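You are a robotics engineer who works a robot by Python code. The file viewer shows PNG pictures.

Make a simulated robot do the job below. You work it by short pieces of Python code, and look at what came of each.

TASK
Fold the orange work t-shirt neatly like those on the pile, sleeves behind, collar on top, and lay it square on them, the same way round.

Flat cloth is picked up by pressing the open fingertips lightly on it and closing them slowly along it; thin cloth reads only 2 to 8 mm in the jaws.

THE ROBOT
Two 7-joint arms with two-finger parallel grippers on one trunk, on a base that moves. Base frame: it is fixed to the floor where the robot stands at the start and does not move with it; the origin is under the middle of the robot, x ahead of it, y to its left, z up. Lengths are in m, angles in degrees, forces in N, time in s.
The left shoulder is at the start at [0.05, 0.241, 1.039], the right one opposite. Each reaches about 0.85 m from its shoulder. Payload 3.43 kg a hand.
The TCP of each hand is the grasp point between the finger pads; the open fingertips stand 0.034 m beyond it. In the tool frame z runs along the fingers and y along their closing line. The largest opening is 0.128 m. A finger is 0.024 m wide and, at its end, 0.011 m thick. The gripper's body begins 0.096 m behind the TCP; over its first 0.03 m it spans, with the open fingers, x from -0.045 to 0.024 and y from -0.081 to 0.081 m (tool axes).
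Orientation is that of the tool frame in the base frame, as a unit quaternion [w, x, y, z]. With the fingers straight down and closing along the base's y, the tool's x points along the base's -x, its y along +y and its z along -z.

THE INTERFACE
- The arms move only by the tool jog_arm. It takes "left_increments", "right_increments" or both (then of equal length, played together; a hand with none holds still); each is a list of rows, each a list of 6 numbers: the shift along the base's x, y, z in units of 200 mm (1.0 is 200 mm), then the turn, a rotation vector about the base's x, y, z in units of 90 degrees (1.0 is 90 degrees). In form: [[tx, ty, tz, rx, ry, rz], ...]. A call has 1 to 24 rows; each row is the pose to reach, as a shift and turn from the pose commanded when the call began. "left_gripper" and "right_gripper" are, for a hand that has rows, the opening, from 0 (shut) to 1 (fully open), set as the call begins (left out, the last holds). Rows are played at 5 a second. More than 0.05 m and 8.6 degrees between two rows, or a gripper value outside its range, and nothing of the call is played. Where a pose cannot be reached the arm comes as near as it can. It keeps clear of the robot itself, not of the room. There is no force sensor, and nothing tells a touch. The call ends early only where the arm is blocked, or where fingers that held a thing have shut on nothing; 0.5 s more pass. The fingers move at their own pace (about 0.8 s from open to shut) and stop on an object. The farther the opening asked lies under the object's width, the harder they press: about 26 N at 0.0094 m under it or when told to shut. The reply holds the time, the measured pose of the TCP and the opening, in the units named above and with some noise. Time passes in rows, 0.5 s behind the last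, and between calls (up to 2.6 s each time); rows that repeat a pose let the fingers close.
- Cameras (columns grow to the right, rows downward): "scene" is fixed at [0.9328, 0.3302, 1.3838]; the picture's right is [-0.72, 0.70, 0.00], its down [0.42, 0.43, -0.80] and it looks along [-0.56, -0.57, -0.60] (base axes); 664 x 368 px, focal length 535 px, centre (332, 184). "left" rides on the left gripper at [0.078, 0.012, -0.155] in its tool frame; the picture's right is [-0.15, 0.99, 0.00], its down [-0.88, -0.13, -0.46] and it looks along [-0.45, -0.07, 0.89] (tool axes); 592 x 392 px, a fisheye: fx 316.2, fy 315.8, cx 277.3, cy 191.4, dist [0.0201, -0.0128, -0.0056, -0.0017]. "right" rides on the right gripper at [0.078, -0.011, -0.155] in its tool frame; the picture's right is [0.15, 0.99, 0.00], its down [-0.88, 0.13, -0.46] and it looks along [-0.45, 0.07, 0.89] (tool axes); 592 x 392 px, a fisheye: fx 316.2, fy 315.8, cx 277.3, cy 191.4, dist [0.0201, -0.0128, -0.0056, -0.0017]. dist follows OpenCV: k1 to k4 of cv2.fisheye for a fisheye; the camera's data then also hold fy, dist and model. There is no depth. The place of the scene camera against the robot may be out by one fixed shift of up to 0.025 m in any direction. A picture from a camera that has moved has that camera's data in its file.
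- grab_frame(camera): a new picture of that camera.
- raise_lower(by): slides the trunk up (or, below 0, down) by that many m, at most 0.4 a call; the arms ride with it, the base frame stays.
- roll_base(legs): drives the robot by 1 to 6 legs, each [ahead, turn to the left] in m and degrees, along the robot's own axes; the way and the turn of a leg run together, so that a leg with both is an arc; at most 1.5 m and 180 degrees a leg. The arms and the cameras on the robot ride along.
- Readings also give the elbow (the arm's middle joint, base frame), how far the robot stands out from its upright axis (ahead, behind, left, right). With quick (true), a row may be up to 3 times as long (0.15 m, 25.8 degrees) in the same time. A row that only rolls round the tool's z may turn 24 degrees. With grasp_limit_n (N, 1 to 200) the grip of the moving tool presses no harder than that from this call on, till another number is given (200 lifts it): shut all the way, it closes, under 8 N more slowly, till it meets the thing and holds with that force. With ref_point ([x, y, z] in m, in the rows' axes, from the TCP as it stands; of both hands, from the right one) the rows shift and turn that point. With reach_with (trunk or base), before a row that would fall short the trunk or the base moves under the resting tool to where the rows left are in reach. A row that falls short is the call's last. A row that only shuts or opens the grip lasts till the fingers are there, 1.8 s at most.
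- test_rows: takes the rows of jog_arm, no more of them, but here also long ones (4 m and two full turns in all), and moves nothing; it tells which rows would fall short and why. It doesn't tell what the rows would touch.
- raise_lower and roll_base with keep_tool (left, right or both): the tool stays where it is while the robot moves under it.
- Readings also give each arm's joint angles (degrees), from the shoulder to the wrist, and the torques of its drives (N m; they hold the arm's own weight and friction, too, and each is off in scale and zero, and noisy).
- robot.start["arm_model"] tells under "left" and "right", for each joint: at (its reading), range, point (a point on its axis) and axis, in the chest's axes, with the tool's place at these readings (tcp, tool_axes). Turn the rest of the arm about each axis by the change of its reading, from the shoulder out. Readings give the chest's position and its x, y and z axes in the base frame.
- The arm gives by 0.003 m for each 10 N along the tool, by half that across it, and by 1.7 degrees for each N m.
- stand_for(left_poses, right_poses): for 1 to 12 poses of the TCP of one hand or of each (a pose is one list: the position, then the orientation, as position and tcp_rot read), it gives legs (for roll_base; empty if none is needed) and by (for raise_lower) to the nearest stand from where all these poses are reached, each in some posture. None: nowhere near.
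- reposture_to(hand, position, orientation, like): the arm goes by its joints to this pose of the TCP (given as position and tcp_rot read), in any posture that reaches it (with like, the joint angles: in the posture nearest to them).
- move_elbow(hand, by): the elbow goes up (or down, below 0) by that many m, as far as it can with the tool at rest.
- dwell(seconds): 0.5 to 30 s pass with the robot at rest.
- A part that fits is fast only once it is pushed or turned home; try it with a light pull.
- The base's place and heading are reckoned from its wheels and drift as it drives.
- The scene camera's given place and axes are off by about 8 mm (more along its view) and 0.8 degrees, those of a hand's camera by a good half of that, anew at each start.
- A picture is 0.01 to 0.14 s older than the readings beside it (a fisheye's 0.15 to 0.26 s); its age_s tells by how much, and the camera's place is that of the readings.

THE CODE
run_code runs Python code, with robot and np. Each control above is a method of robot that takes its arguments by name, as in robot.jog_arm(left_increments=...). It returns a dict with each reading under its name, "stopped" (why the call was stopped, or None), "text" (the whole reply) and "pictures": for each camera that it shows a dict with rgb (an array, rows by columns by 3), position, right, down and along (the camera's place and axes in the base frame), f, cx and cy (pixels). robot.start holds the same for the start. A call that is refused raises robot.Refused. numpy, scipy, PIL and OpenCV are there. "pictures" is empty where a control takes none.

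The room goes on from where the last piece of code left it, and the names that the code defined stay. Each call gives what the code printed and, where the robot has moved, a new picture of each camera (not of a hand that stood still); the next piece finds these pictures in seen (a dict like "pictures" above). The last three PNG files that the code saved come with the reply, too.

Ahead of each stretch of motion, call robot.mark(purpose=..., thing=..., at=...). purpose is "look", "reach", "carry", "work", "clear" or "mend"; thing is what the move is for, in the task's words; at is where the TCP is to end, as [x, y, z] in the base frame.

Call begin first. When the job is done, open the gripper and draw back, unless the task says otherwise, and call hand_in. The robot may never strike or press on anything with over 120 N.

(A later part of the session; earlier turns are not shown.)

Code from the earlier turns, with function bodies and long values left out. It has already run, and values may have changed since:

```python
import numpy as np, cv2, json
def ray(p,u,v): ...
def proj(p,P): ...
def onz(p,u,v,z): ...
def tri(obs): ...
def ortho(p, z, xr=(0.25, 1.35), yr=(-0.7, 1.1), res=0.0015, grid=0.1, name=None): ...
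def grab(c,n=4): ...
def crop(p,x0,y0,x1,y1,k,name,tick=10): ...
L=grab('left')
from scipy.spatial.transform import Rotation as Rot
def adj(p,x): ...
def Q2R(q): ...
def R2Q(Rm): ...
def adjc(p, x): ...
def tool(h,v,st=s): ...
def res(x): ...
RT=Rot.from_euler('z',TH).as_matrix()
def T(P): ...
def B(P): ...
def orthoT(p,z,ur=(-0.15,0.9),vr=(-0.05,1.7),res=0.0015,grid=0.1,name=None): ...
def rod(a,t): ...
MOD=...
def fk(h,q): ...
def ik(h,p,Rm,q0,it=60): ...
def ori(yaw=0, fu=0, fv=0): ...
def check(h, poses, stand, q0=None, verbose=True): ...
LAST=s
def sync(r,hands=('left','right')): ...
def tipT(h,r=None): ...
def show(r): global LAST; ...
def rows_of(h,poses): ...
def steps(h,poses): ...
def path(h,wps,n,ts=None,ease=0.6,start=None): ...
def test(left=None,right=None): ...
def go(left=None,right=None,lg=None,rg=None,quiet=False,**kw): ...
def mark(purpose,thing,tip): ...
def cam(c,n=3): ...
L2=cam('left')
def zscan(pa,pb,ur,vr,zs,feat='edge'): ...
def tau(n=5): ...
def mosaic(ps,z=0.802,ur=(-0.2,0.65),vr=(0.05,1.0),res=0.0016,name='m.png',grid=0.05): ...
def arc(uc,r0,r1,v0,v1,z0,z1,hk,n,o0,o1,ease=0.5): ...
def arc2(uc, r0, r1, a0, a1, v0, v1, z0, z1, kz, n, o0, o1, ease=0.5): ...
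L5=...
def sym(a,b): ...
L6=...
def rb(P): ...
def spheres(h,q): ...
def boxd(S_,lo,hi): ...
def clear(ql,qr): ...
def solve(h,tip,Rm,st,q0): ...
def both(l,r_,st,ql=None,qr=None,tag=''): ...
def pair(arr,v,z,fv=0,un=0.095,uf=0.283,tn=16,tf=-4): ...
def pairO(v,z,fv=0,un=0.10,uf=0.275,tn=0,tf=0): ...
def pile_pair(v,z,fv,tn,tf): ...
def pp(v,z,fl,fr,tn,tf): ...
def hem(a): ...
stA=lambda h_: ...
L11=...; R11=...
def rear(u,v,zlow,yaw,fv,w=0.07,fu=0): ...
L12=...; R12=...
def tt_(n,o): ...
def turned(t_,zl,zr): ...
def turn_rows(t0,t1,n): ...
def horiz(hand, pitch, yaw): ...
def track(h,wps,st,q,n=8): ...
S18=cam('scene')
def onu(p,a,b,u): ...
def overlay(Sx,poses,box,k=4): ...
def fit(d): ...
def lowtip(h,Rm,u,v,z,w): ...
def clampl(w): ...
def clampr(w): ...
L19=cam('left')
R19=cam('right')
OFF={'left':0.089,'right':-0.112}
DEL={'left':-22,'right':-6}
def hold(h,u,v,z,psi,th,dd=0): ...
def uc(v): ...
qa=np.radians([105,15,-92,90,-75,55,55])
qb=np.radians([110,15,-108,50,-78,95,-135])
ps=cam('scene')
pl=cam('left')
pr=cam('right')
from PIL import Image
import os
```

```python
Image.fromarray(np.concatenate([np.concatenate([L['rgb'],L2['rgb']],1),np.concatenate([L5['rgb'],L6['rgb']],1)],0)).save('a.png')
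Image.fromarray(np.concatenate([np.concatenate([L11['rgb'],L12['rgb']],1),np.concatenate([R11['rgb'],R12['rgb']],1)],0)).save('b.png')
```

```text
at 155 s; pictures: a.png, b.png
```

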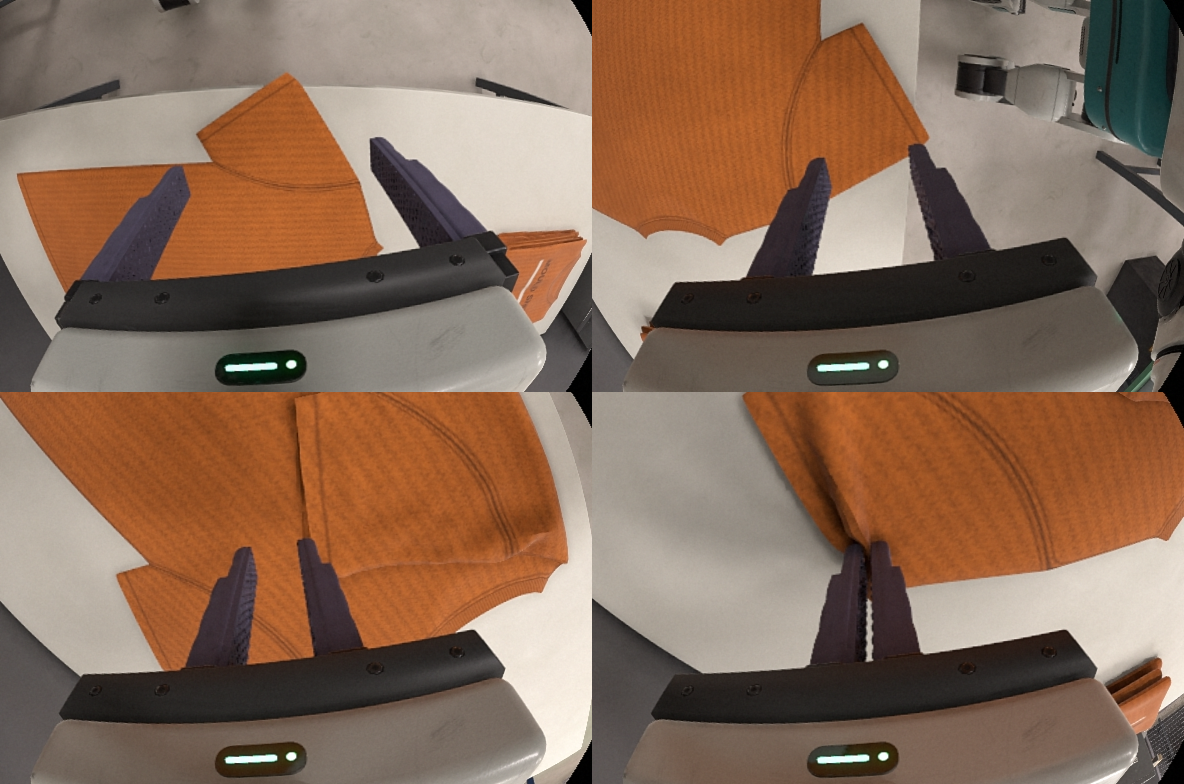

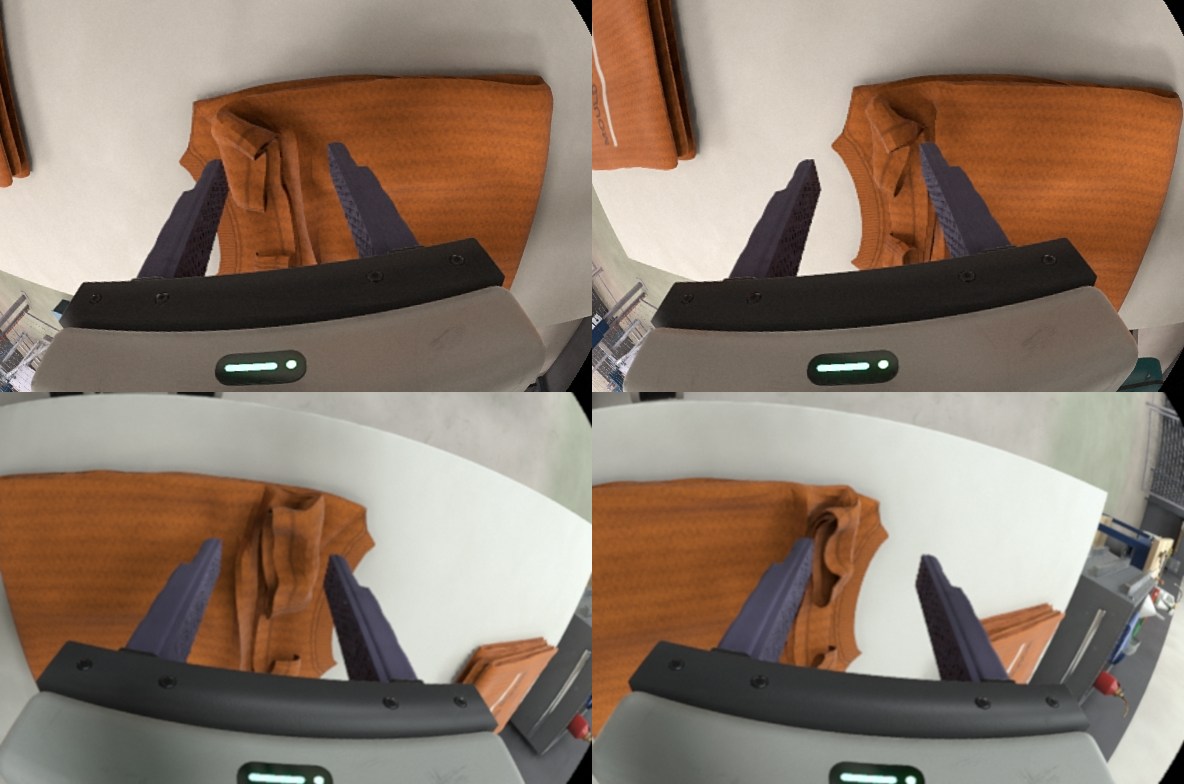

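```python
for z in (0.7,0.8,0.9,1.0):
    print(z,[T(onz(ps,*px,z)).round(2) for px in [(337,28),(450,2),(275,0)]])
print('floor/wall',[T(onz(ps,*px,0)).round(2) for px in [(300,142),(450,88),(337,170)]])
st0=(-0.646,0.534,3.6,1.04); st1=(-0.646,0.534,3.6,1.20); st2=(-0.125,1.36,20,1.20)
ql=np.radians(LAST['left_joint angles']); qr=np.radians(LAST['right_joint angles'])
print(Rot.from_matrix(hold('left',0,0,0,0,73)[1]@tipT('left')[1].T).as_rotvec(degrees=True).round(1),Rot.from_matrix(hold('right',0,0,0,0,74)[1]@tipT('right')[1].T).as_rotvec(degrees=True).round(1))
for u,z,th in [(-0.006,0.806,73),(0.01,0.88,64),(0.025,0.95,52),(0.03,1.01,38)]:
    ql,qr=both(hold('left',u,0.615,z,0,th),hold('right',u,0.615,z,0,th),st0,ql,qr,f'lift{z}')
def rel(st_from,st_to,u,v,psi):
    d=Rot.from_euler('z',st_to[2]-st_from[2],degrees=True).as_matrix()[:2,:2]@(np.array([u,v])-st_from[:2])
    return st_to[0]+d[0],st_to[1]+d[1],psi+st_to[2]-st_from[2]
ue,ve,pe=rel(st2,st1,uc(1.125),1.125,86.5); print(ue,ve,pe)
for s in np.linspace(0,1,9):
    u=0.03+(ue-0.03)*s; v=0.615+(ve-0.615)*s; psi=pe*s
    ql,qr=both(hold('left',u,v,1.17,psi,38+(-45-38)*s,-4*s),hold('right',u,v,1.17,psi,38+(-15-38)*s,-4*s),st1,ql,qr,f'turn{s}')
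    print('      elbows',fk('left',ql)[2][3].round(2),fk('right',qr)[2][3].round(2))
print(np.degrees(MOD['left']['rng']).round(0).tolist(),np.degrees(MOD['right']['rng']).round(0).tolist())
```

```text
0.7 [array([-0.58, -0.4 ,  0.7 ]), array([-1.07, -0.35,  0.7 ]), array([-0.56, -0.78,  0.7 ])]
0.8 [array([-0.42, -0.19,  0.8 ]), array([-0.84, -0.15,  0.8 ]), array([-0.41, -0.51,  0.8 ])]
0.9 [array([-0.26,  0.02,  0.9 ]), array([-0.61,  0.05,  0.9 ]), array([-0.25, -0.25,  0.9 ])]
1.0 [array([-0.1 ,  0.23,  1.  ]), array([-0.38,  0.25,  1.  ]), array([-0.1 ,  0.02,  1.  ])]
floor/wall [array([-0.66, -0.81,  0.  ]), array([-1.64, -0.77,  0.  ]), array([-0.67, -0.52,  0.  ])]
[-5.9  2.1  0.9] [-1.7  0.1  0.2]
lift0.806  h   4 err 0.000 0.000 arms 0.046 chest 0.066 L [  17   19  -15  106 -147   42  -90] R [ 102    3 -134   99 -154   84   43]
lift0.88   h   4 err 0.000 0.000 arms 0.046 chest 0.082 L [  38   29  -25  106 -142   59  -71] R [ 110   12 -121  100 -141   77   22]
lift0.95   h   4 err 0.000 0.000 arms 0.046 chest 0.086 L [  65   34  -41   94 -124   70  -62] R [ 114   14 -108   88 -119   75   -3]
lift1.01   h   4 err 0.000 0.000 arms 0.046 chest 0.069 L [  89   30  -55   72 -104   80  -63] R [ 117    9 -100   65  -99   82  -28]
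-0.20943948434519616 0.16054653064777685 70.1
turn0.0    h   4 err 0.000 0.000 arms 0.046 chest 0.069 L [ 93  32 -63  72 -98  76 -62] R [ 117    9 -100   65  -99   82  -28]
      elbows [0.32 0.39 0.03] [ 0.33 -0.27  0.14]
turn0.125  h   4 err 0.000 0.000 arms 0.047 chest 0.096 L [103  27 -74  75 -93  80 -40] R [118  20 -98  70 -93  83 -43]
      elbows [0.33 0.37 0.07] [ 0.32 -0.33  0.14]
turn0.25   h   4 err 0.000 0.000 arms 0.050 chest 0.100 L [110  20 -82  74 -83  82 -22] R [119  27 -98  70 -86  86 -60]
      elbows [0.33 0.33 0.1 ] [ 0.3  -0.36  0.14]
turn0.375  h   4 err 0.000 0.000 arms 0.054 chest 0.081 L [114  13 -86  72 -74  82  -6] R [ 120   31 -100   67  -80   90  -77]
      elbows [0.33 0.29 0.13] [ 0.29 -0.38  0.14]
turn0.5    h   4 err 0.000 0.000 arms 0.060 chest 0.064 L [116   7 -87  71 -67  79  10] R [ 122   33 -104   62  -76   94  -93]
      elbows [0.33 0.26 0.14] [ 0.28 -0.39  0.14]
turn0.625  h   4 err 0.000 0.000 arms 0.067 chest 0.051 L [116   2 -86  72 -64  74  27] R [ 125   35 -109   60  -74   99 -108]
      elbows [0.33 0.23 0.14] [ 0.27 -0.4   0.15]
turn0.75   h   4 err 0.000 0.000 arms 0.074 chest 0.040 L [116  -3 -85  75 -65  65  45] R [ 127   37 -113   60  -74  102 -121]
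      elbows [0.33 0.21 0.14] [ 0.26 -0.41  0.15]
turn0.875  h   4 err 0.000 0.000 arms 0.082 chest 0.026 L [116  -8 -86  79 -70  53  66] R [ 130   41 -116   64  -77  105 -132]
      elbows [0.32 0.18 0.14] [ 0.25 -0.43  0.15]
turn1.0    h   4 err 0.000 0.000 arms 0.074 chest 0.005 L [119 -15 -89  81 -82  41  94] R [ 133   46 -118   72  -83  106 -141]
      elbows [0.31 0.14 0.14] [ 0.22 -0.45  0.15]
[[-66.0, 170.0], [-23.0, 147.0], [-147.0, 147.0], [2.0, 144.0], [-164.0, 164.0], [-115.0, 115.0], [-172.0, 172.0]] [[-66.0, 170.0], [-23.0, 147.0], [-147.0, 147.0], [2.0, 144.0], [-164.0, 164.0], [-115.0, 115.0], [-172.0, 172.0]]
at 155 s; pictures: none, as the robot has not moved
```

```python
wp=[(0.012,0.88,64),(0.03,0.95,52),(0.04,1.015,38)]
pl_=path('left',[hold('left',u,0.615,z,0,th) for u,z,th in wp],11)
pr_=path('right',[hold('right',u,0.615,z,0,th) for u,z,th in wp],11)
test(pl_,pr_)
tx=robot.test_rows(left_increments=rows_of('left',pl_),right_increments=rows_of('right',pr_))['text']
if tx.startswith('every'):
    mark('carry','folded orange t-shirt',(0.04,0.615,1.015))
    r=go(pl_,pr_)
```

```text
left steps (np.float64(0.0343), np.float64(5.2))
right steps (np.float64(0.0345), np.float64(5.2))
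every row is in reach
t 157.7 stopped None base [-0.646  0.534] 3.6 chest z 1.0396 out [0.71, 0.28, 0.4, 0.32]
  left tip [0.0394 0.7039 1.0148] cmd [0.04  0.704 1.015] z-axis [ 0.57 -0.37 -0.73] y-axis [-0.79  0.   -0.62] w 0.0061 
     q [80.2, 18.7, -30.1, 69.4, -123.6, 92.8, -70.5] tau [14.86, -0.05, 3.9, 3.69, -0.09, -0.87, 0.01]
  right tip [0.0395 0.5033 1.0145] cmd [0.04  0.503 1.015] z-axis [ 0.61 -0.1  -0.78] y-axis [ 0.79 -0.    0.62] w 0.0075 
     q [123.4, 5.3, -112.0, 61.1, -87.3, 74.9, -30.4] tau [20.67, 2.14, 2.74, -4.38, -0.67, -0.4, -0.03]
at 158 s; pictures: scene, right, left
```

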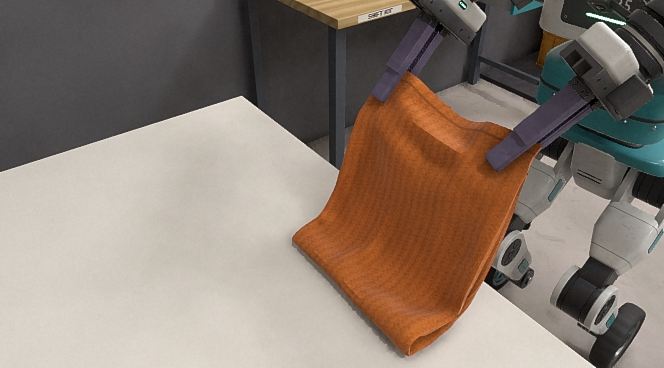

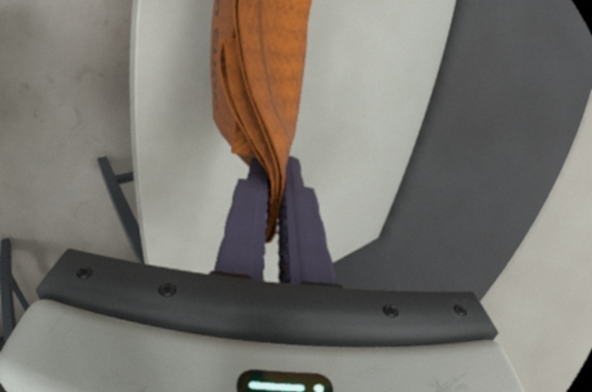

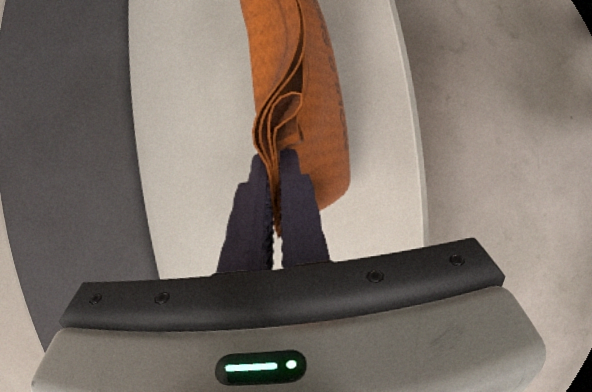

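```python
S20=cam('scene');L20=cam('left');R20=cam('right')
a=crop(L19,210,60,370,260,4,None);b=crop(L20,210,60,370,260,4,None)
Image.fromarray(np.concatenate([a,b],1)).save('a.png')
a=crop(R19,190,60,350,260,4,None);b=crop(R20,190,60,350,260,4,None)
Image.fromarray(np.concatenate([a,b],1)).save('b.png')
crop(S20,280,40,580,368,3,'c.png');
r=robot.grab_frame(camera='scene'); print(r.get('left_gripper_width'),r.get('right_gripper_width'))
```

```text
None None
at 167 s; pictures: a.png, b.png, c.png
```

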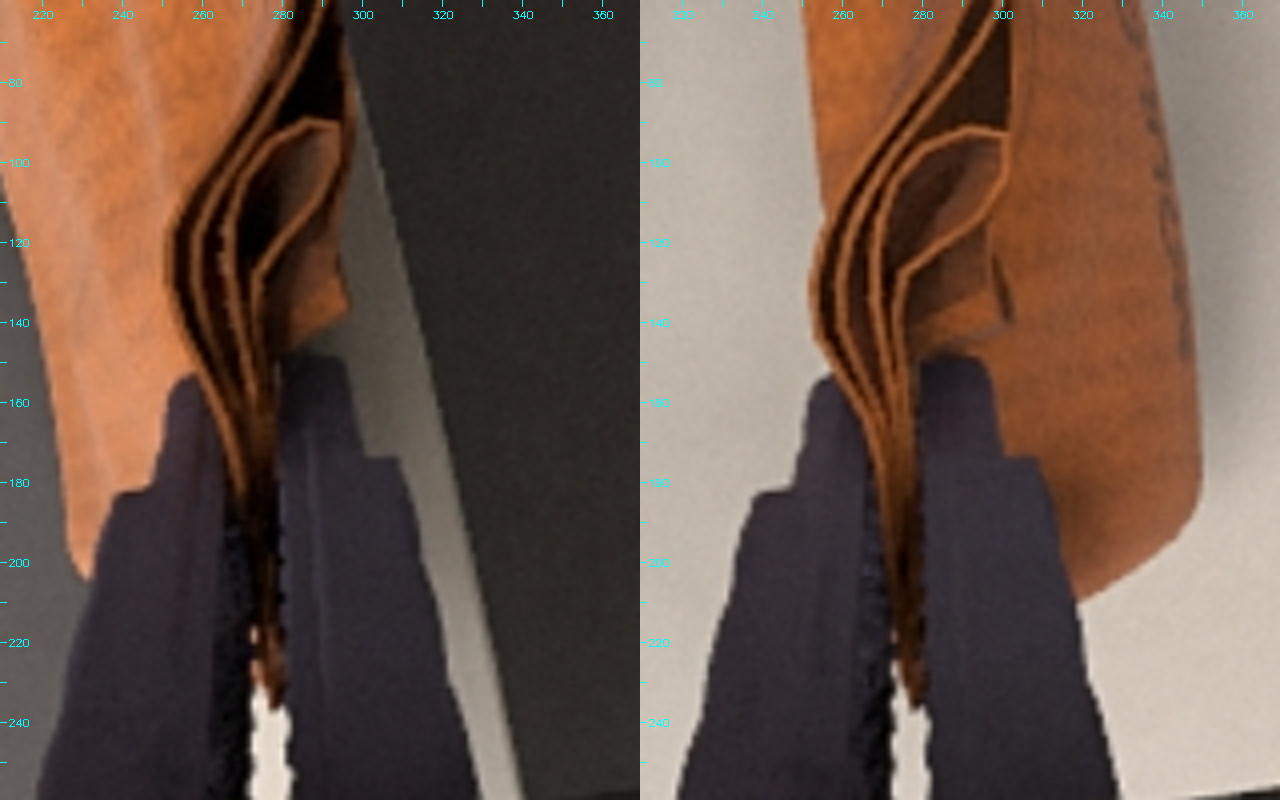

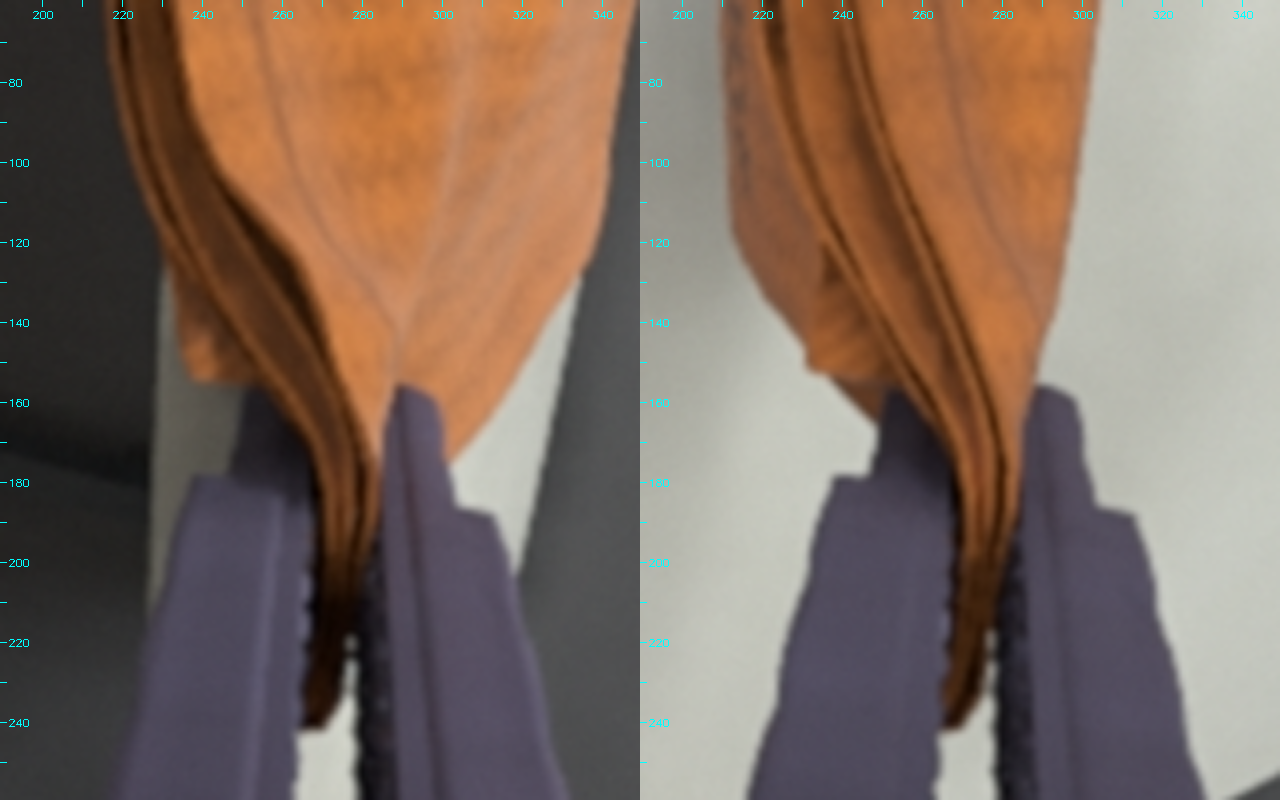

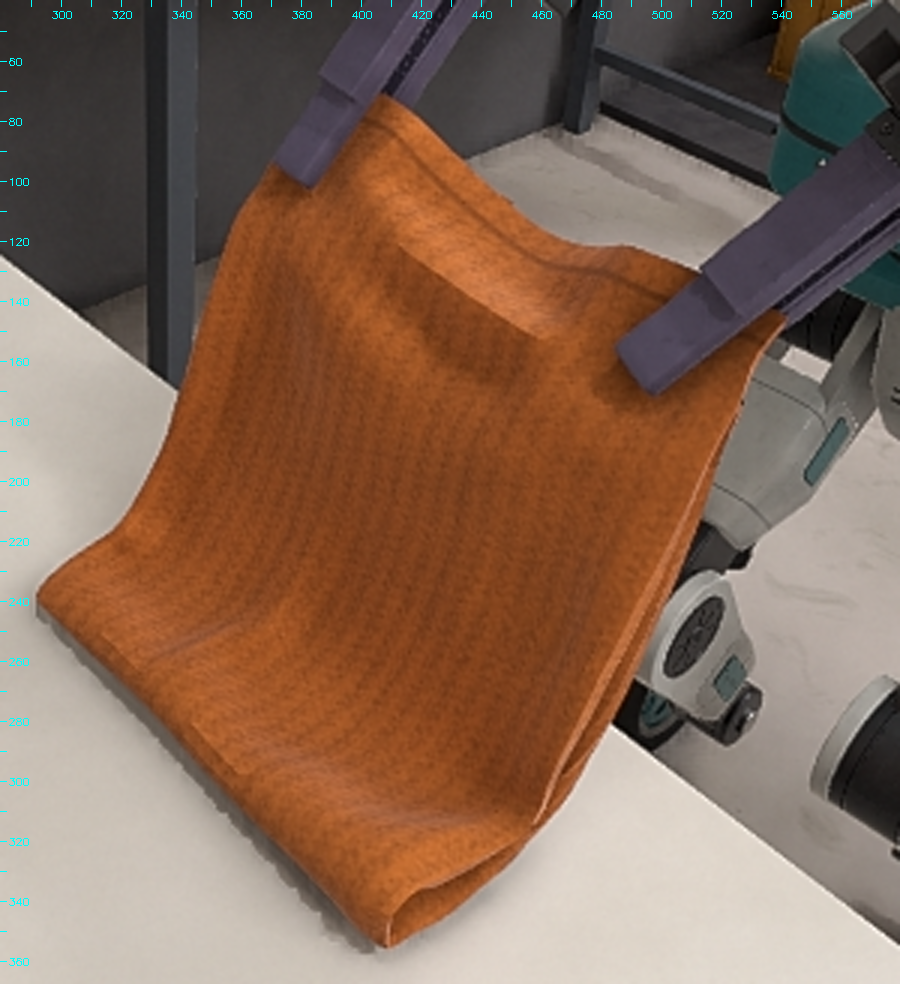

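```python
mark('carry','folded orange t-shirt',(0.04,0.615,1.18))
r=robot.raise_lower(by=0.165); sync(r); show(r); print(r['text'])
```

```text
t 170.2 stopped None base [-0.646  0.534] 3.6 chest z 1.2037 out [0.71, 0.28, 0.4, 0.32]
  left tip [0.0401 0.7042 1.1786] cmd [0.0401 0.7042 1.1786] z-axis [ 0.58 -0.37 -0.73] y-axis [-0.78  0.   -0.62] w 0.0061 
     q [80.1, 18.6, -30.0, 69.4, -123.8, 92.8, -70.5] tau [15.77, -0.21, 4.25, 3.31, 0.09, -0.71, -0.08]
  right tip [0.0397 0.503  1.1789] cmd [0.0397 0.503  1.1789] z-axis [ 0.61 -0.1  -0.78] y-axis [ 0.79 -0.    0.62] w 0.0075 
     q [123.8, 5.2, -112.6, 61.3, -86.9, 74.6, -30.3] tau [20.98, 1.73, 3.23, -5.28, -0.58, -0.22, -0.14]
t: 170.2
left_position: [0.4306, 0.1122, 1.2034]
left_tcp_rot: [0.078, -0.565, 0.738, -0.36]
left_gripper_width: 0.0061
left_joint angles: [80.1, 18.6, -30.0, 69.4, -123.8, 92.8, -70.5]
left_joint torques: [15.77, -0.21, 4.25, 3.31, 0.09, -0.71, -0.08]
left_elbow: [0.114, 0.321, 1.17]
right_position: [0.4017, -0.0962, 1.2055]
right_tcp_rot: [0.277, 0.721, 0.609, 0.179]
right_gripper_width: 0.0075
right_joint angles: [123.8, 5.2, -112.6, 61.3, -86.9, 74.6, -30.3]
right_joint torques: [20.98, 1.73, 3.23, -5.28, -0.58, -0.22, -0.14]
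right_elbow: [0.04, -0.2569, 1.37]
trunk travel left (down, up): [-0.375, 0.026]
robot x, y, heading: [-0.2537, 0.0173, -3.8]
stands out: [0.71, 0.28, 0.4, 0.32]
chest position: [-0.2532, 0.015, 1.2037]
chest axes: [[0.9975, -0.07, -0.0002], [0.07, 0.9975, -0.0001], [0.0003, 0.0, 1.0]]
at 171 s; pictures: scene, right, left
```

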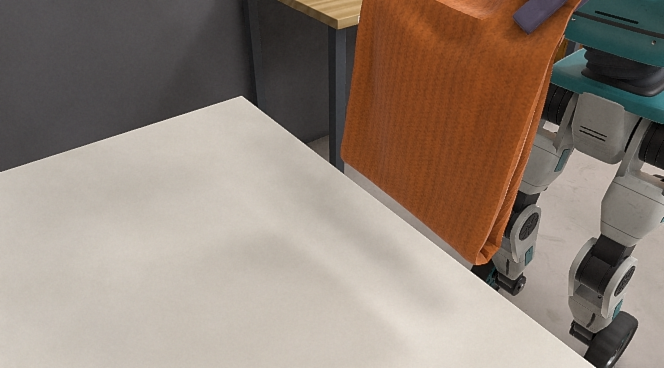

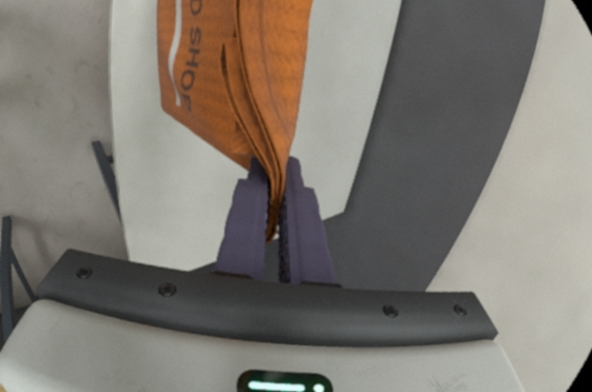

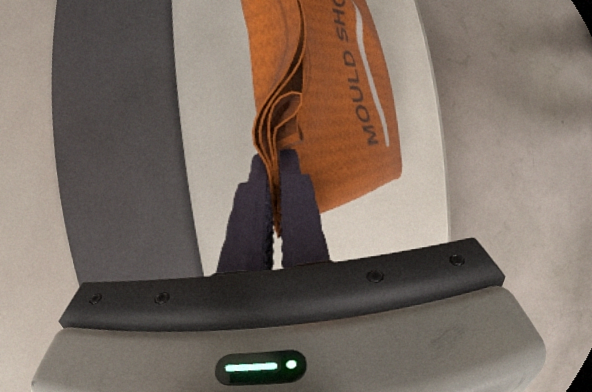

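```python
S21=cam('scene');L21=cam('left');R21=cam('right')
crop(S21,320,0,664,368,3,'c.png')
a=crop(L21,230,0,420,240,3,None);b=crop(R21,140,0,330,240,3,None)
Image.fromarray(np.concatenate([a,b],1)).save('a.png')
tt_('left corner',[(L21,401,176),(S21,480,264)])
tt_('right corner',[(R21,162,108),(S21,344,160)])
# robot-frame grid on the scene picture
im=cv2.resize(S21['rgb'],None,fx=3,fy=3,interpolation=cv2.INTER_CUBIC).copy()
Rb=Rot.from_euler('z',3.6,degrees=True).as_matrix()
for y,col in((0.0,(255,255,0)),(0.15,(255,0,255)),(-0.15,(0,255,0))):
  for z in (0.6,0.7,0.785,0.9):
    for x in (0,0.05,0.1,0.15,0.2):
        P=B(Rb@np.array([x,y,z])+[-0.646,0.534,0]); a,b=proj(S21,P)
        cv2.circle(im,(int(a*3+1),int(b*3+1)),4 if z==0.785 else 2,col,-1)
        if x==0.2: cv2.putText(im,f'{z}',(int(a*3)-35,int(b*3)+10),0,0.45,col,1)
Image.fromarray(im[:,1350:]).save('b.png')
```

```text
left corner [0.057 0.74  0.889] [0.0015, 0.0015]
right corner [0.058 0.452 0.892] [0.0039, 0.0039]
at 171 s; pictures: c.png, a.png, b.png
```

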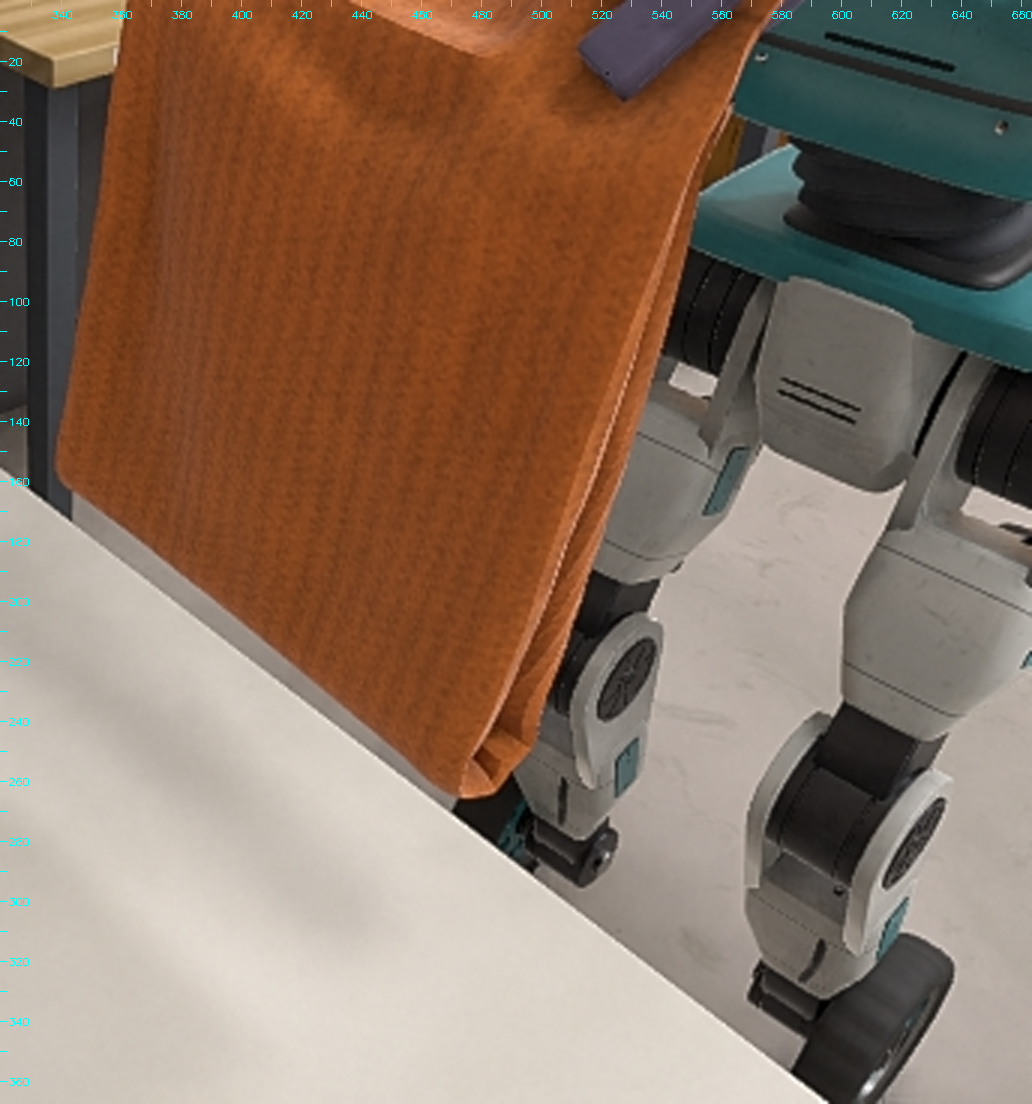

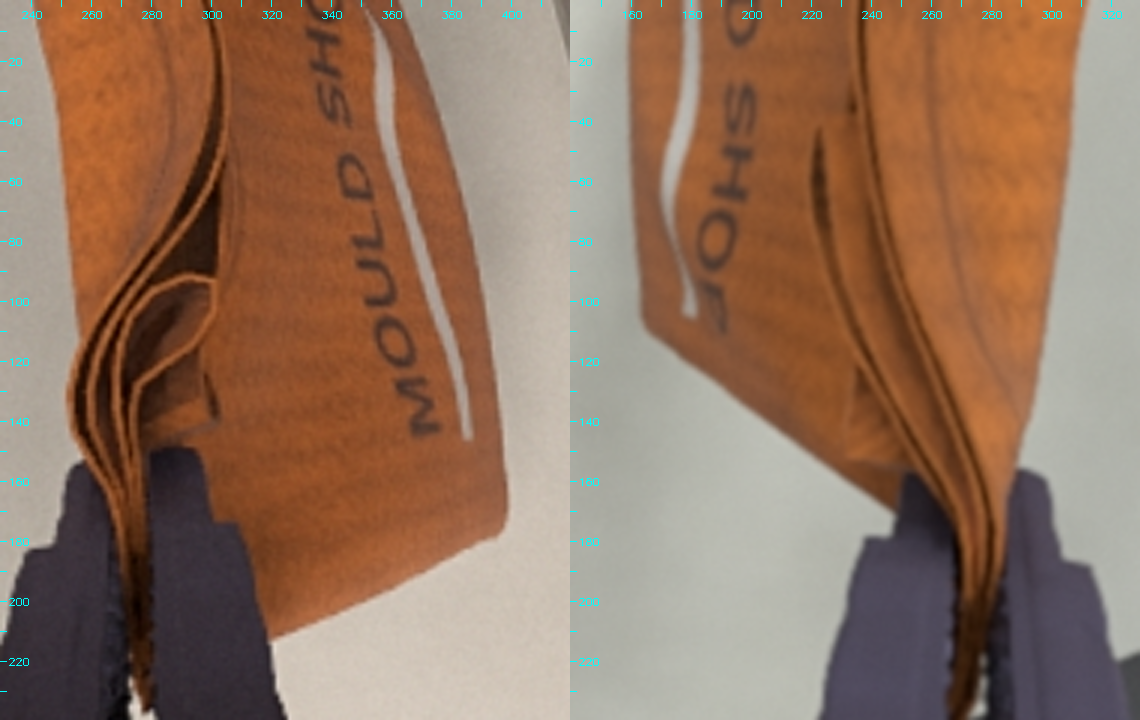

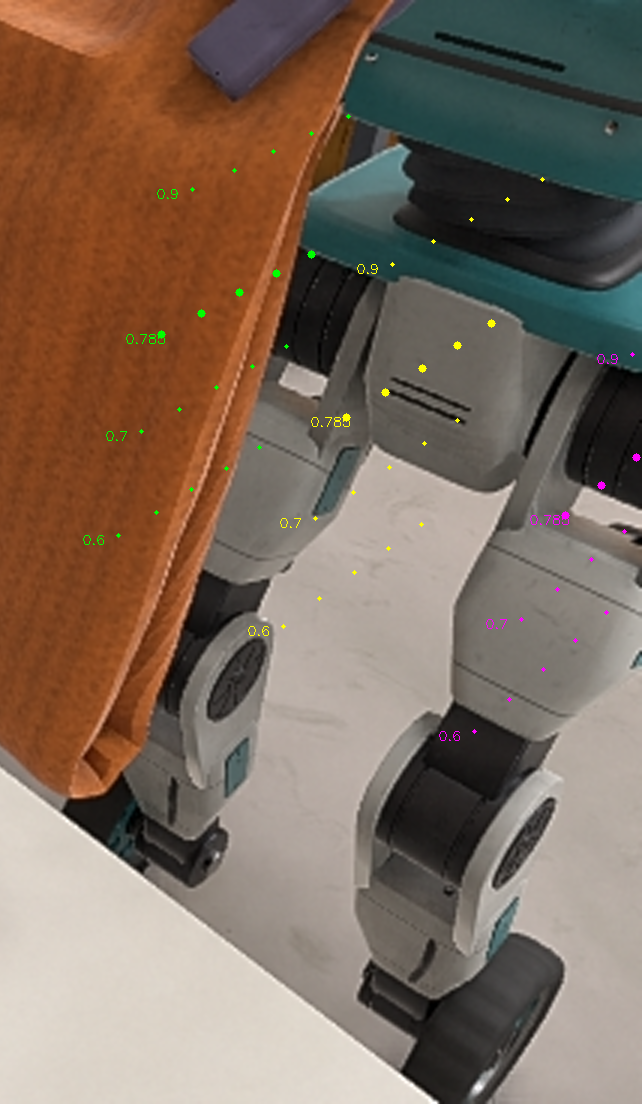

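```python
def planeview(p,o,a,b,ar,br,res=0.001,grid=0.05,lab=True):
    # image with columns along a, rows along -b (table frame)
    A=np.arange(ar[0],ar[1],res); Bv=np.arange(br[1],br[0],-res)
    G=np.array(o)[None,None]+A[None,:,None]*np.array(a)+Bv[:,None,None]*np.array(b)
    x,y=proj(p,B(G.reshape(-1,3)))
    im=cv2.remap(p['rgb'],x.reshape(G.shape[:2]).astype(np.float32),y.reshape(G.shape[:2]).astype(np.float32),cv2.INTER_CUBIC).copy()
    for g in np.arange(np.ceil(ar[0]/grid)*grid,ar[1],grid):
        c=int((g-ar[0])/res); im[::4,c]=(0,255,255); cv2.putText(im,f'{g:.2f}',(c+2,10),0,0.35,(0,255,255),1)
    for g in np.arange(np.ceil(br[0]/grid)*grid,br[1],grid):
        c=min(int((br[1]-g)/res),im.shape[0]-1); im[c,::4]=(0,255,255); cv2.putText(im,f'{g:.2f}',(2,c-2),0,0.35,(0,255,255),1)
    return im
tt_('S of SHOE',[(L21,340,31),(R21,195,39)])
tt_('D',[(L21,348,57),(R21,197,8)])
ims=[planeview(p,(u,0,0),(0,1,0),(0,0,1),(0.41,0.81),(0.83,1.25),0.001) for p,u in((L21,0.05),(R21,0.05),(S21,0.07))]
Image.fromarray(np.concatenate(ims,1)).save('a.png')
def sym(p,a,b,st=(-0.646,0.534,3.6)):
    Rb=Rot.from_euler('z',st[2],degrees=True).as_matrix(); c=np.array([st[0],st[1],0])
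    A=np.zeros((3,3)); bb=np.zeros(3); M_=[]
    for px,m in((a,np.array([1,1,1])),(b,np.array([1,-1,1]))):
        o,d=ray(p,*px); o=((T(o)-c)@Rb)*m; d=((d@RT)@Rb)*m; M=np.eye(3)-np.outer(d,d); A+=M; bb+=M@o; M_.append((o,M))
    X=np.linalg.solve(A,bb); return X.round(3),round(float(np.linalg.norm(M_[0][1]@(X-M_[0][0]))),4)
print('vent',sym(S21,(606,137),(580,127)))
print('panel top',sym(S21,(623,106),(583,93)))
print('chest screws',sym(S21,(653,42),(573,18)))
print('hip motor inner top',sym(S21,(655,123),(573,93)))
```

```text
S of SHOE [0.044 0.567 1.037] [0.0015, 0.0015]
D [0.045 0.596 1.03 ] [0.0005, 0.0005]
vent (array([0.071, 0.03 , 0.75 ]), 0.001)
panel top (array([0.077, 0.043, 0.833]), 0.0021)
chest screws (array([0.146, 0.077, 1.002]), 0.0005)
hip motor inner top (array([0.01 , 0.094, 0.789]), 0.0015)
at 171 s; pictures: a.png
```

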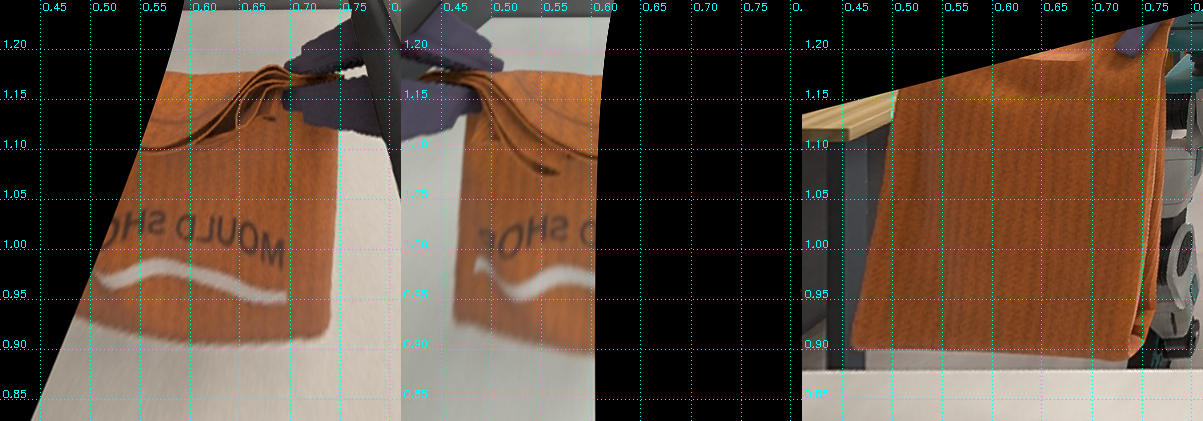

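```python
a=orthoT(ps,0.812,(-0.15,0.35),(0.4,0.85),0.001,0.05); b=orthoT(S20,0.812,(-0.15,0.35),(0.4,0.85),0.001,0.05)
c=orthoT(S18,0.812,(-0.15,0.35),(0.4,0.85),0.001,0.05)
Image.fromarray(np.concatenate([c,a,b],1)).save('a.png')
mosaic([L,L12,R12,R11],z=0.851,ur=(0.15,0.65),vr=(1.05,1.55),res=0.0014,name='b.png')
```

```text
at 171 s; pictures: a.png, b.png
```

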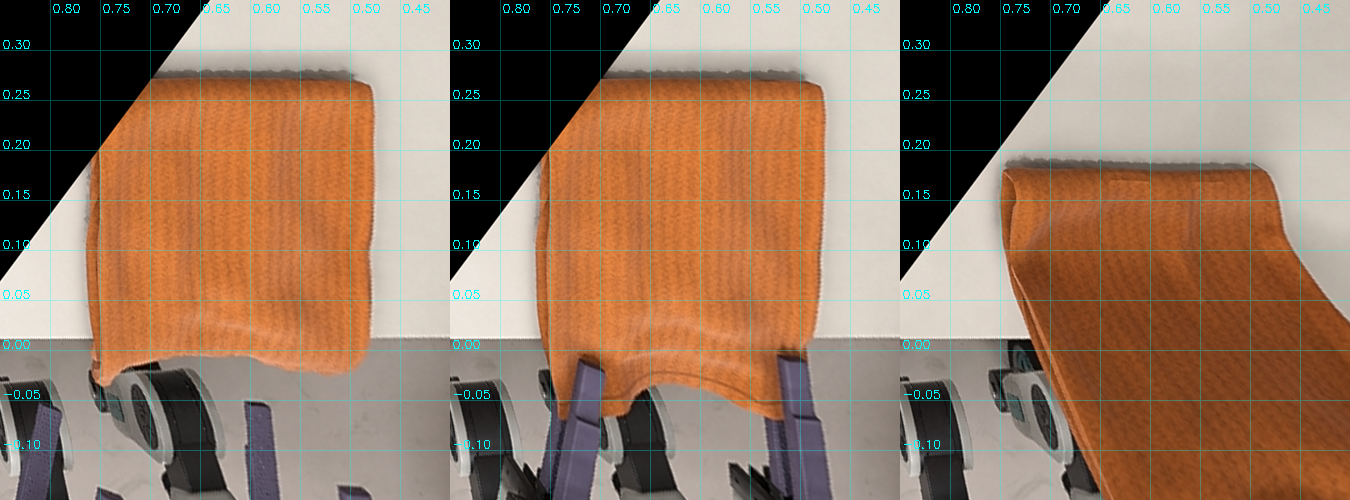

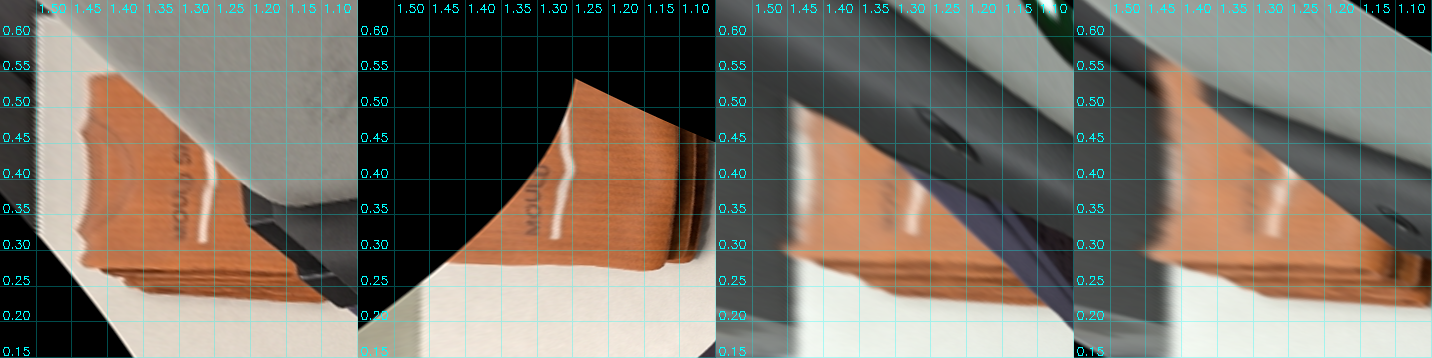

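```python
CUR=(-0.646,0.534,3.6)
def shift(pose,st,cur=CUR):
    Rz=Rot.from_euler('z',cur[2]-st[2],degrees=True).as_matrix()
    return Rz@(np.array(pose[0])-[st[0],st[1],0])+[cur[0],cur[1],0],Rz@pose[1]
def ub(h): return -(0.075*np.cos(np.radians(h))+0.21*np.sin(np.radians(h)))-0.025
LAY=[(1.115,1.18,0),(1.12,1.13,0.1),(1.235,1.065,0.4),(1.325,0.97,0.7),(1.395,0.875,1)]
def layposes(h,th0,th1,dd0=-4,dd1=-6):
    return [hold(h,uc(v),v,z,86.5,th0+(th1-th0)*s,dd0+(dd1-dd0)*s) for v,z,s in LAY]
def trial(st,tl,tr,dd=(-4,-6),n=5,verbose=False):
    P={}
    for h,t in(('left',tl),('right',tr)):
        lp=[shift(p,st) for p in layposes(h,*t,*dd)]
        P[h]=path(h,[lp[0]],n,ease=0)+lp[1:]
    tx=robot.test_rows(left_increments=rows_of('left',P['left']),right_increments=rows_of('right',P['right']))['text']
    return tx if verbose else ('OK' if tx.startswith('every') else tx[:150].replace('\n',' '))
import time; t0=time.time()
for hd in (10,20,30):
    for vb in (1.30,1.36,1.42):
        st=(ub(hd),vb,hd)
        print(np.round(st,3),trial(st,(-35,-45),(-15,-28)))
print(time.time()-t0)
```

```text
[-0.135  1.3   10.   ] right hand would fall short: row 8, 9 (row 8: the arm is stretched; short by 0.051 m and 1.0 degrees; no clear posture reaches the last pose from here
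[-0.135  1.36  10.   ] right hand would fall short: row 9 (row 9: the arm would meet the robot's body; short by 0.094 m and 3.0 degrees; no clear posture reaches the last po
[-0.135  1.42  10.   ] left hand would fall short: row 5, 6 (row 5: the arm would meet the robot's body; short by 0.067 m and 12.0 degrees; another posture of the arm reache
[-0.167  1.3   20.   ] right hand would fall short: row 8, 9 (row 8: the arm is stretched; short by 0.01 m and 0.0 degrees; no clear posture reaches the last pose from here;
[-0.167  1.36  20.   ] left hand would fall short: row 5, 6 (row 5: the arm would meet the robot's body; short by 0.08 m and 14.0 degrees; another posture of the arm reaches
[-0.167  1.42  20.   ] left hand would fall short: row 4, 5, 6, 7 (row 4: the arm would meet the robot's body; short by 0.026 m and 4.0 degrees; another posture of the arm r
[-0.195  1.3   30.   ] left hand would fall short: row 5, 6, 7 (row 5: the arm would meet the robot's body; short by 0.105 m and 15.0 degrees; another posture of the arm rea
[-0.195  1.36  30.   ] left hand would fall short: row 4, 5, 6, 7 (row 4: the arm would meet the robot's body; short by 0.042 m and 6.0 degrees; another posture of the arm r
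[-0.195  1.42  30.   ] left hand would fall short: row 4, 5, 6, 7, 8 (row 4: the arm would meet the robot's body; short by 0.099 m and 12.0 degrees; another posture of the a
5.552050828933716
at 171 s; pictures: scene
```

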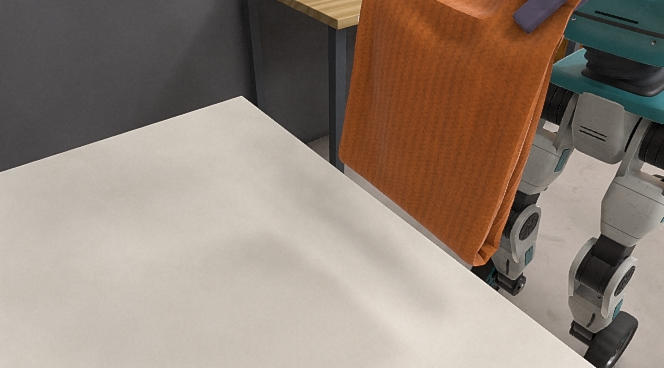

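```python
import re,itertools
LAY=[(1.125,1.17,0),(1.135,1.13,0.1),(1.24,1.065,0.4),(1.325,0.97,0.7),(1.39,0.875,1)]
res=[]; t0=time.time()
for hd,vb,tl0,tr0,tr1 in itertools.product((15,20,25),(1.28,1.32,1.36),(-45,-60),(-15,-35),(-25,)):
    st=(ub(hd),vb,hd)
    tx=trial(st,(tl0,-50),(tr0,tr1),verbose=True)
    s='OK' if tx.startswith('every') else ' | '.join(m[0][:5]+' '+m[1]+' '+m[2][:34]+' '+m[3] for m in re.findall(r'(left|right) hand would fall short: row ([\d, ]+) \(row \d+: ([^;]*); short by ([\d.]+)',tx))
    print(hd,vb,tl0,tr0,tr1,s)
print(time.time()-t0)
```

```text
15 1.28 -45 -15 -25 right 8, 9 joint 4 at its end (1 is at the sh 0.048
15 1.28 -45 -35 -25 right 8, 9 the arm is stretched 0.116
15 1.28 -60 -15 -25 right 8, 9 joint 4 at its end (1 is at the sh 0.048
15 1.28 -60 -35 -25 right 8, 9 the arm is stretched 0.116
15 1.32 -45 -15 -25 right 9 joint 4 at its end (1 is at the sh 0.108
15 1.32 -45 -35 -25 right 8, 9 the arm is stretched 0.032
15 1.32 -60 -15 -25 right 9 joint 4 at its end (1 is at the sh 0.108
15 1.32 -60 -35 -25 right 8, 9 the arm is stretched 0.032
15 1.36 -45 -15 -25 right 9 the arm is stretched 0.054
15 1.36 -45 -35 -25 right 9 joint 4 at its end (1 is at the sh 0.076
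15 1.36 -60 -15 -25 right 9 the arm is stretched 0.054
15 1.36 -60 -35 -25 right 9 joint 4 at its end (1 is at the sh 0.076
20 1.28 -45 -15 -25 right 8, 9 the arm is stretched 0.022
20 1.28 -45 -35 -25 right 8, 9 the arm is stretched 0.084
20 1.28 -60 -15 -25 right 8, 9 the arm is stretched 0.022
20 1.28 -60 -35 -25 right 8, 9 the arm is stretched 0.084
20 1.32 -45 -15 -25 right 9 the arm is stretched 0.086
20 1.32 -45 -35 -25 right 8, 9 the arm is stretched 0.01
20 1.32 -60 -15 -25 right 9 the arm is stretched 0.086
20 1.32 -60 -35 -25 right 8, 9 the arm is stretched 0.01
20 1.36 -45 -15 -25 left 5 the arm would meet the robot's bod 0.01 | right 9 the arm is stretched 0.035
20 1.36 -45 -35 -25 left 5 the arm would meet the robot's bod 0.01 | right 9 joint 4 at its end (1 is at the sh 0.048
20 1.36 -60 -15 -25 right 9 the arm is stretched 0.035
20 1.36 -60 -35 -25 right 9 joint 4 at its end (1 is at the sh 0.048
25 1.28 -45 -15 -25 right 9 joint 4 at its end (1 is at the sh 0.117
25 1.28 -45 -35 -25 right 8, 9 the arm is stretched 0.05
25 1.28 -60 -15 -25 right 9 joint 4 at its end (1 is at the sh 0.117
25 1.28 -60 -35 -25 right 8, 9 the arm is stretched 0.05
25 1.32 -45 -15 -25 left 5 the arm would meet the robot's bod 0.01 | right 9 the arm is stretched 0.063
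25 1.32 -45 -35 -25 left 5 the arm would meet the robot's bod 0.01 | right 9 the arm is stretched 0.09
25 1.32 -60 -15 -25 right 9 the arm is stretched 0.063
25 1.32 -60 -35 -25 right 9 the arm is stretched 0.09
25 1.36 -45 -15 -25 left 5, 6 the arm would meet the robot's bod 0.068 | right 9 joint 4 at its end (1 is at the sh 0.015
25 1.36 -45 -35 -25 left 5, 6 the arm would meet the robot's bod 0.068 | right 9 joint 4 at its end (1 is at the sh 0.02
25 1.36 -60 -15 -25 right 9 joint 4 at its end (1 is at the sh 0.015
25 1.36 -60 -35 -25 right 9 joint 4 at its end (1 is at the sh 0.02
16.492542028427124
at 171 s; pictures: scene
```

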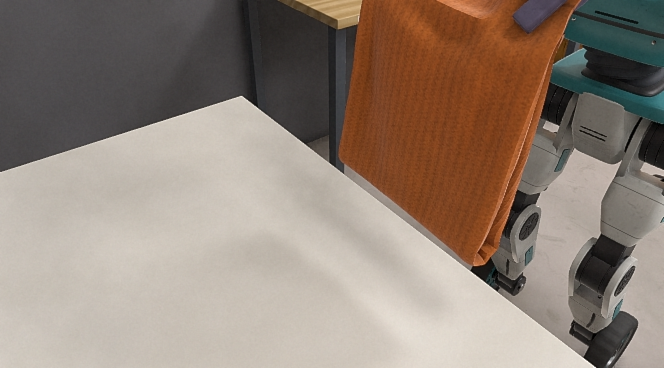

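```python
LAY=[(1.15,1.165,0),(1.155,1.12,0.1),(1.25,1.055,0.4),(1.33,0.965,0.7),(1.39,0.875,1)]
def layposes(h,th0,th1,dd0=-4,dd1=-6):
    return [hold(h,uc(v),v,z,86.5,th0+(th1-th0)*s,dd0+(dd1-dd0)*s) for v,z,s in LAY]
def trial(st,tl,tr,ddl=(-2,-2),ddr=(-2,-8),n=6):
    P={}
    for h,t,dd in(('left',tl,ddl),('right',tr,ddr)):
        lp=[shift(p,st) for p in layposes(h,*t,*dd)]
        P[h]=path(h,[lp[0]],n,ease=0)+lp[1:]
    tx=robot.test_rows(left_increments=rows_of('left',P['left']),right_increments=rows_of('right',P['right']))['text']
    return 'OK' if tx.startswith('every') else ' | '.join(m[0][:5]+' '+m[1]+' '+m[2][:34]+' '+m[3] for m in re.findall(r'(left|right) hand would fall short: row ([\d, ]+) \(row \d+: ([^;]*); short by ([\d.]+)',tx))
for hd,vb,tl0,tr0 in itertools.product((10,15,20,25),(1.40,1.44,1.48),(-60,-75),(-25,-45)):
    st=(ub(hd),vb,hd)
    print(hd,vb,tl0,tr0,trial(st,(tl0,-55),(tr0,-28)))
```

```text
10 1.4 -60 -25 right 10 the arm is stretched 0.033
10 1.4 -60 -45 right 10 the arm would meet the robot's bod 0.052
10 1.4 -75 -25 right 10 the arm is stretched 0.033
10 1.4 -75 -45 right 10 the arm would meet the robot's bod 0.052
10 1.44 -60 -25 OK
10 1.44 -60 -45 OK
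10 1.44 -75 -25 OK
10 1.44 -75 -45 OK
10 1.48 -60 -25 OK
10 1.48 -60 -45 OK
10 1.48 -75 -25 OK
10 1.48 -75 -45 OK
15 1.4 -60 -25 right 10 the arm is stretched 0.01
15 1.4 -60 -45 right 10 joint 4 at its end (1 is at the sh 0.013
15 1.4 -75 -25 right 10 the arm is stretched 0.01
15 1.4 -75 -45 right 10 joint 4 at its end (1 is at the sh 0.013
15 1.44 -60 -25 OK
15 1.44 -60 -45 OK
15 1.44 -75 -25 OK
15 1.44 -75 -45 OK
15 1.48 -60 -25 left 6, 7 the arm would meet the robot's bod 0.033
15 1.48 -60 -45 left 6, 7 the arm would meet the robot's bod 0.033
15 1.48 -75 -25 OK
15 1.48 -75 -45 OK
20 1.4 -60 -25 OK
20 1.4 -60 -45 OK
20 1.4 -75 -25 OK
20 1.4 -75 -45 OK
20 1.44 -60 -25 left 6, 7 the arm would meet the robot's bod 0.028
20 1.44 -60 -45 left 6, 7 the arm would meet the robot's bod 0.028
20 1.44 -75 -25 OK
20 1.44 -75 -45 OK
20 1.48 -60 -25 left 6, 7, 8 the arm would meet the robot's bod 0.086
20 1.48 -60 -45 left 6, 7, 8 the arm would meet the robot's bod 0.086
20 1.48 -75 -25 left 6, 7, 8 the arm would meet the robot's bod 0.042
20 1.48 -75 -45 left 6, 7, 8 the arm would meet the robot's bod 0.042
25 1.4 -60 -25 left 6, 7 the arm would meet the robot's bod 0.028
25 1.4 -60 -45 left 6, 7 the arm would meet the robot's bod 0.028
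25 1.4 -75 -25 OK
25 1.4 -75 -45 OK
25 1.44 -60 -25 left 6, 7, 8 the arm would meet the robot's bod 0.087
25 1.44 -60 -45 left 6, 7, 8 the arm would meet the robot's bod 0.087
25 1.44 -75 -25 left 6, 7, 8 the arm would meet the robot's bod 0.043
25 1.44 -75 -45 left 6, 7, 8 the arm would meet the robot's bod 0.043
25 1.48 -60 -25 left 5, 6, 7, 8 the arm would meet the robot's bod 0.024
25 1.48 -60 -45 left 5, 6, 7, 8 the arm would meet the robot's bod 0.024
25 1.48 -75 -25 left 6, 7, 8 the arm would meet the robot's bod 0.096
25 1.48 -75 -45 left 6, 7, 8 the arm would meet the robot's bod 0.096
at 171 s; pictures: scene
```

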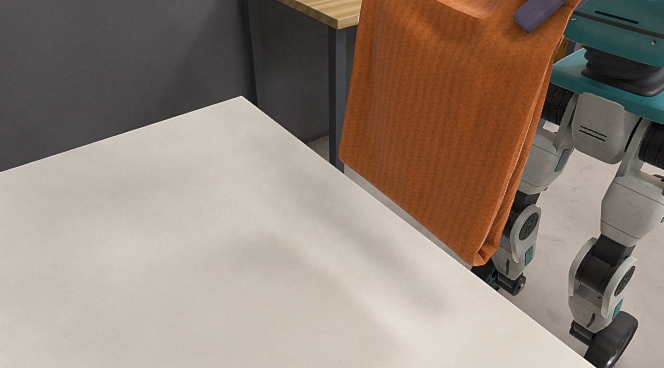

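```python
a=crop(R12,440,80,592,360,3,None); b=crop(R11,440,80,592,360,3,None); c=crop(L,440,80,592,360,3,None)
Image.fromarray(np.concatenate([a,b,c],1)).save('a.png')
# which stored pictures see the region left of the table
pts=np.array([[u,v,z] for u in(-0.6,-0.3,0,0.3) for v in(1.8,2.1) for z in (0.0,0.5,1.0)])
for k,p in list(globals().items()):
    if isinstance(p,dict) and 'rgb' in p and p['rgb'].shape[0]==392:
        x,y=proj(p,B(pts)); ok=(x>0)&(x<590)&(y>0)&(y<260)
        if ok.sum()>2: print(k,ok.sum())
```

```text
p 7
L 7
R_ 8
Lc 7
Rc 9
L1 4
R1 8
L5 5
L6 7
R10 13
L11 10
R11 12
L12 13
R12 14
L13 4
R13 4
at 171 s; pictures: a.png
```

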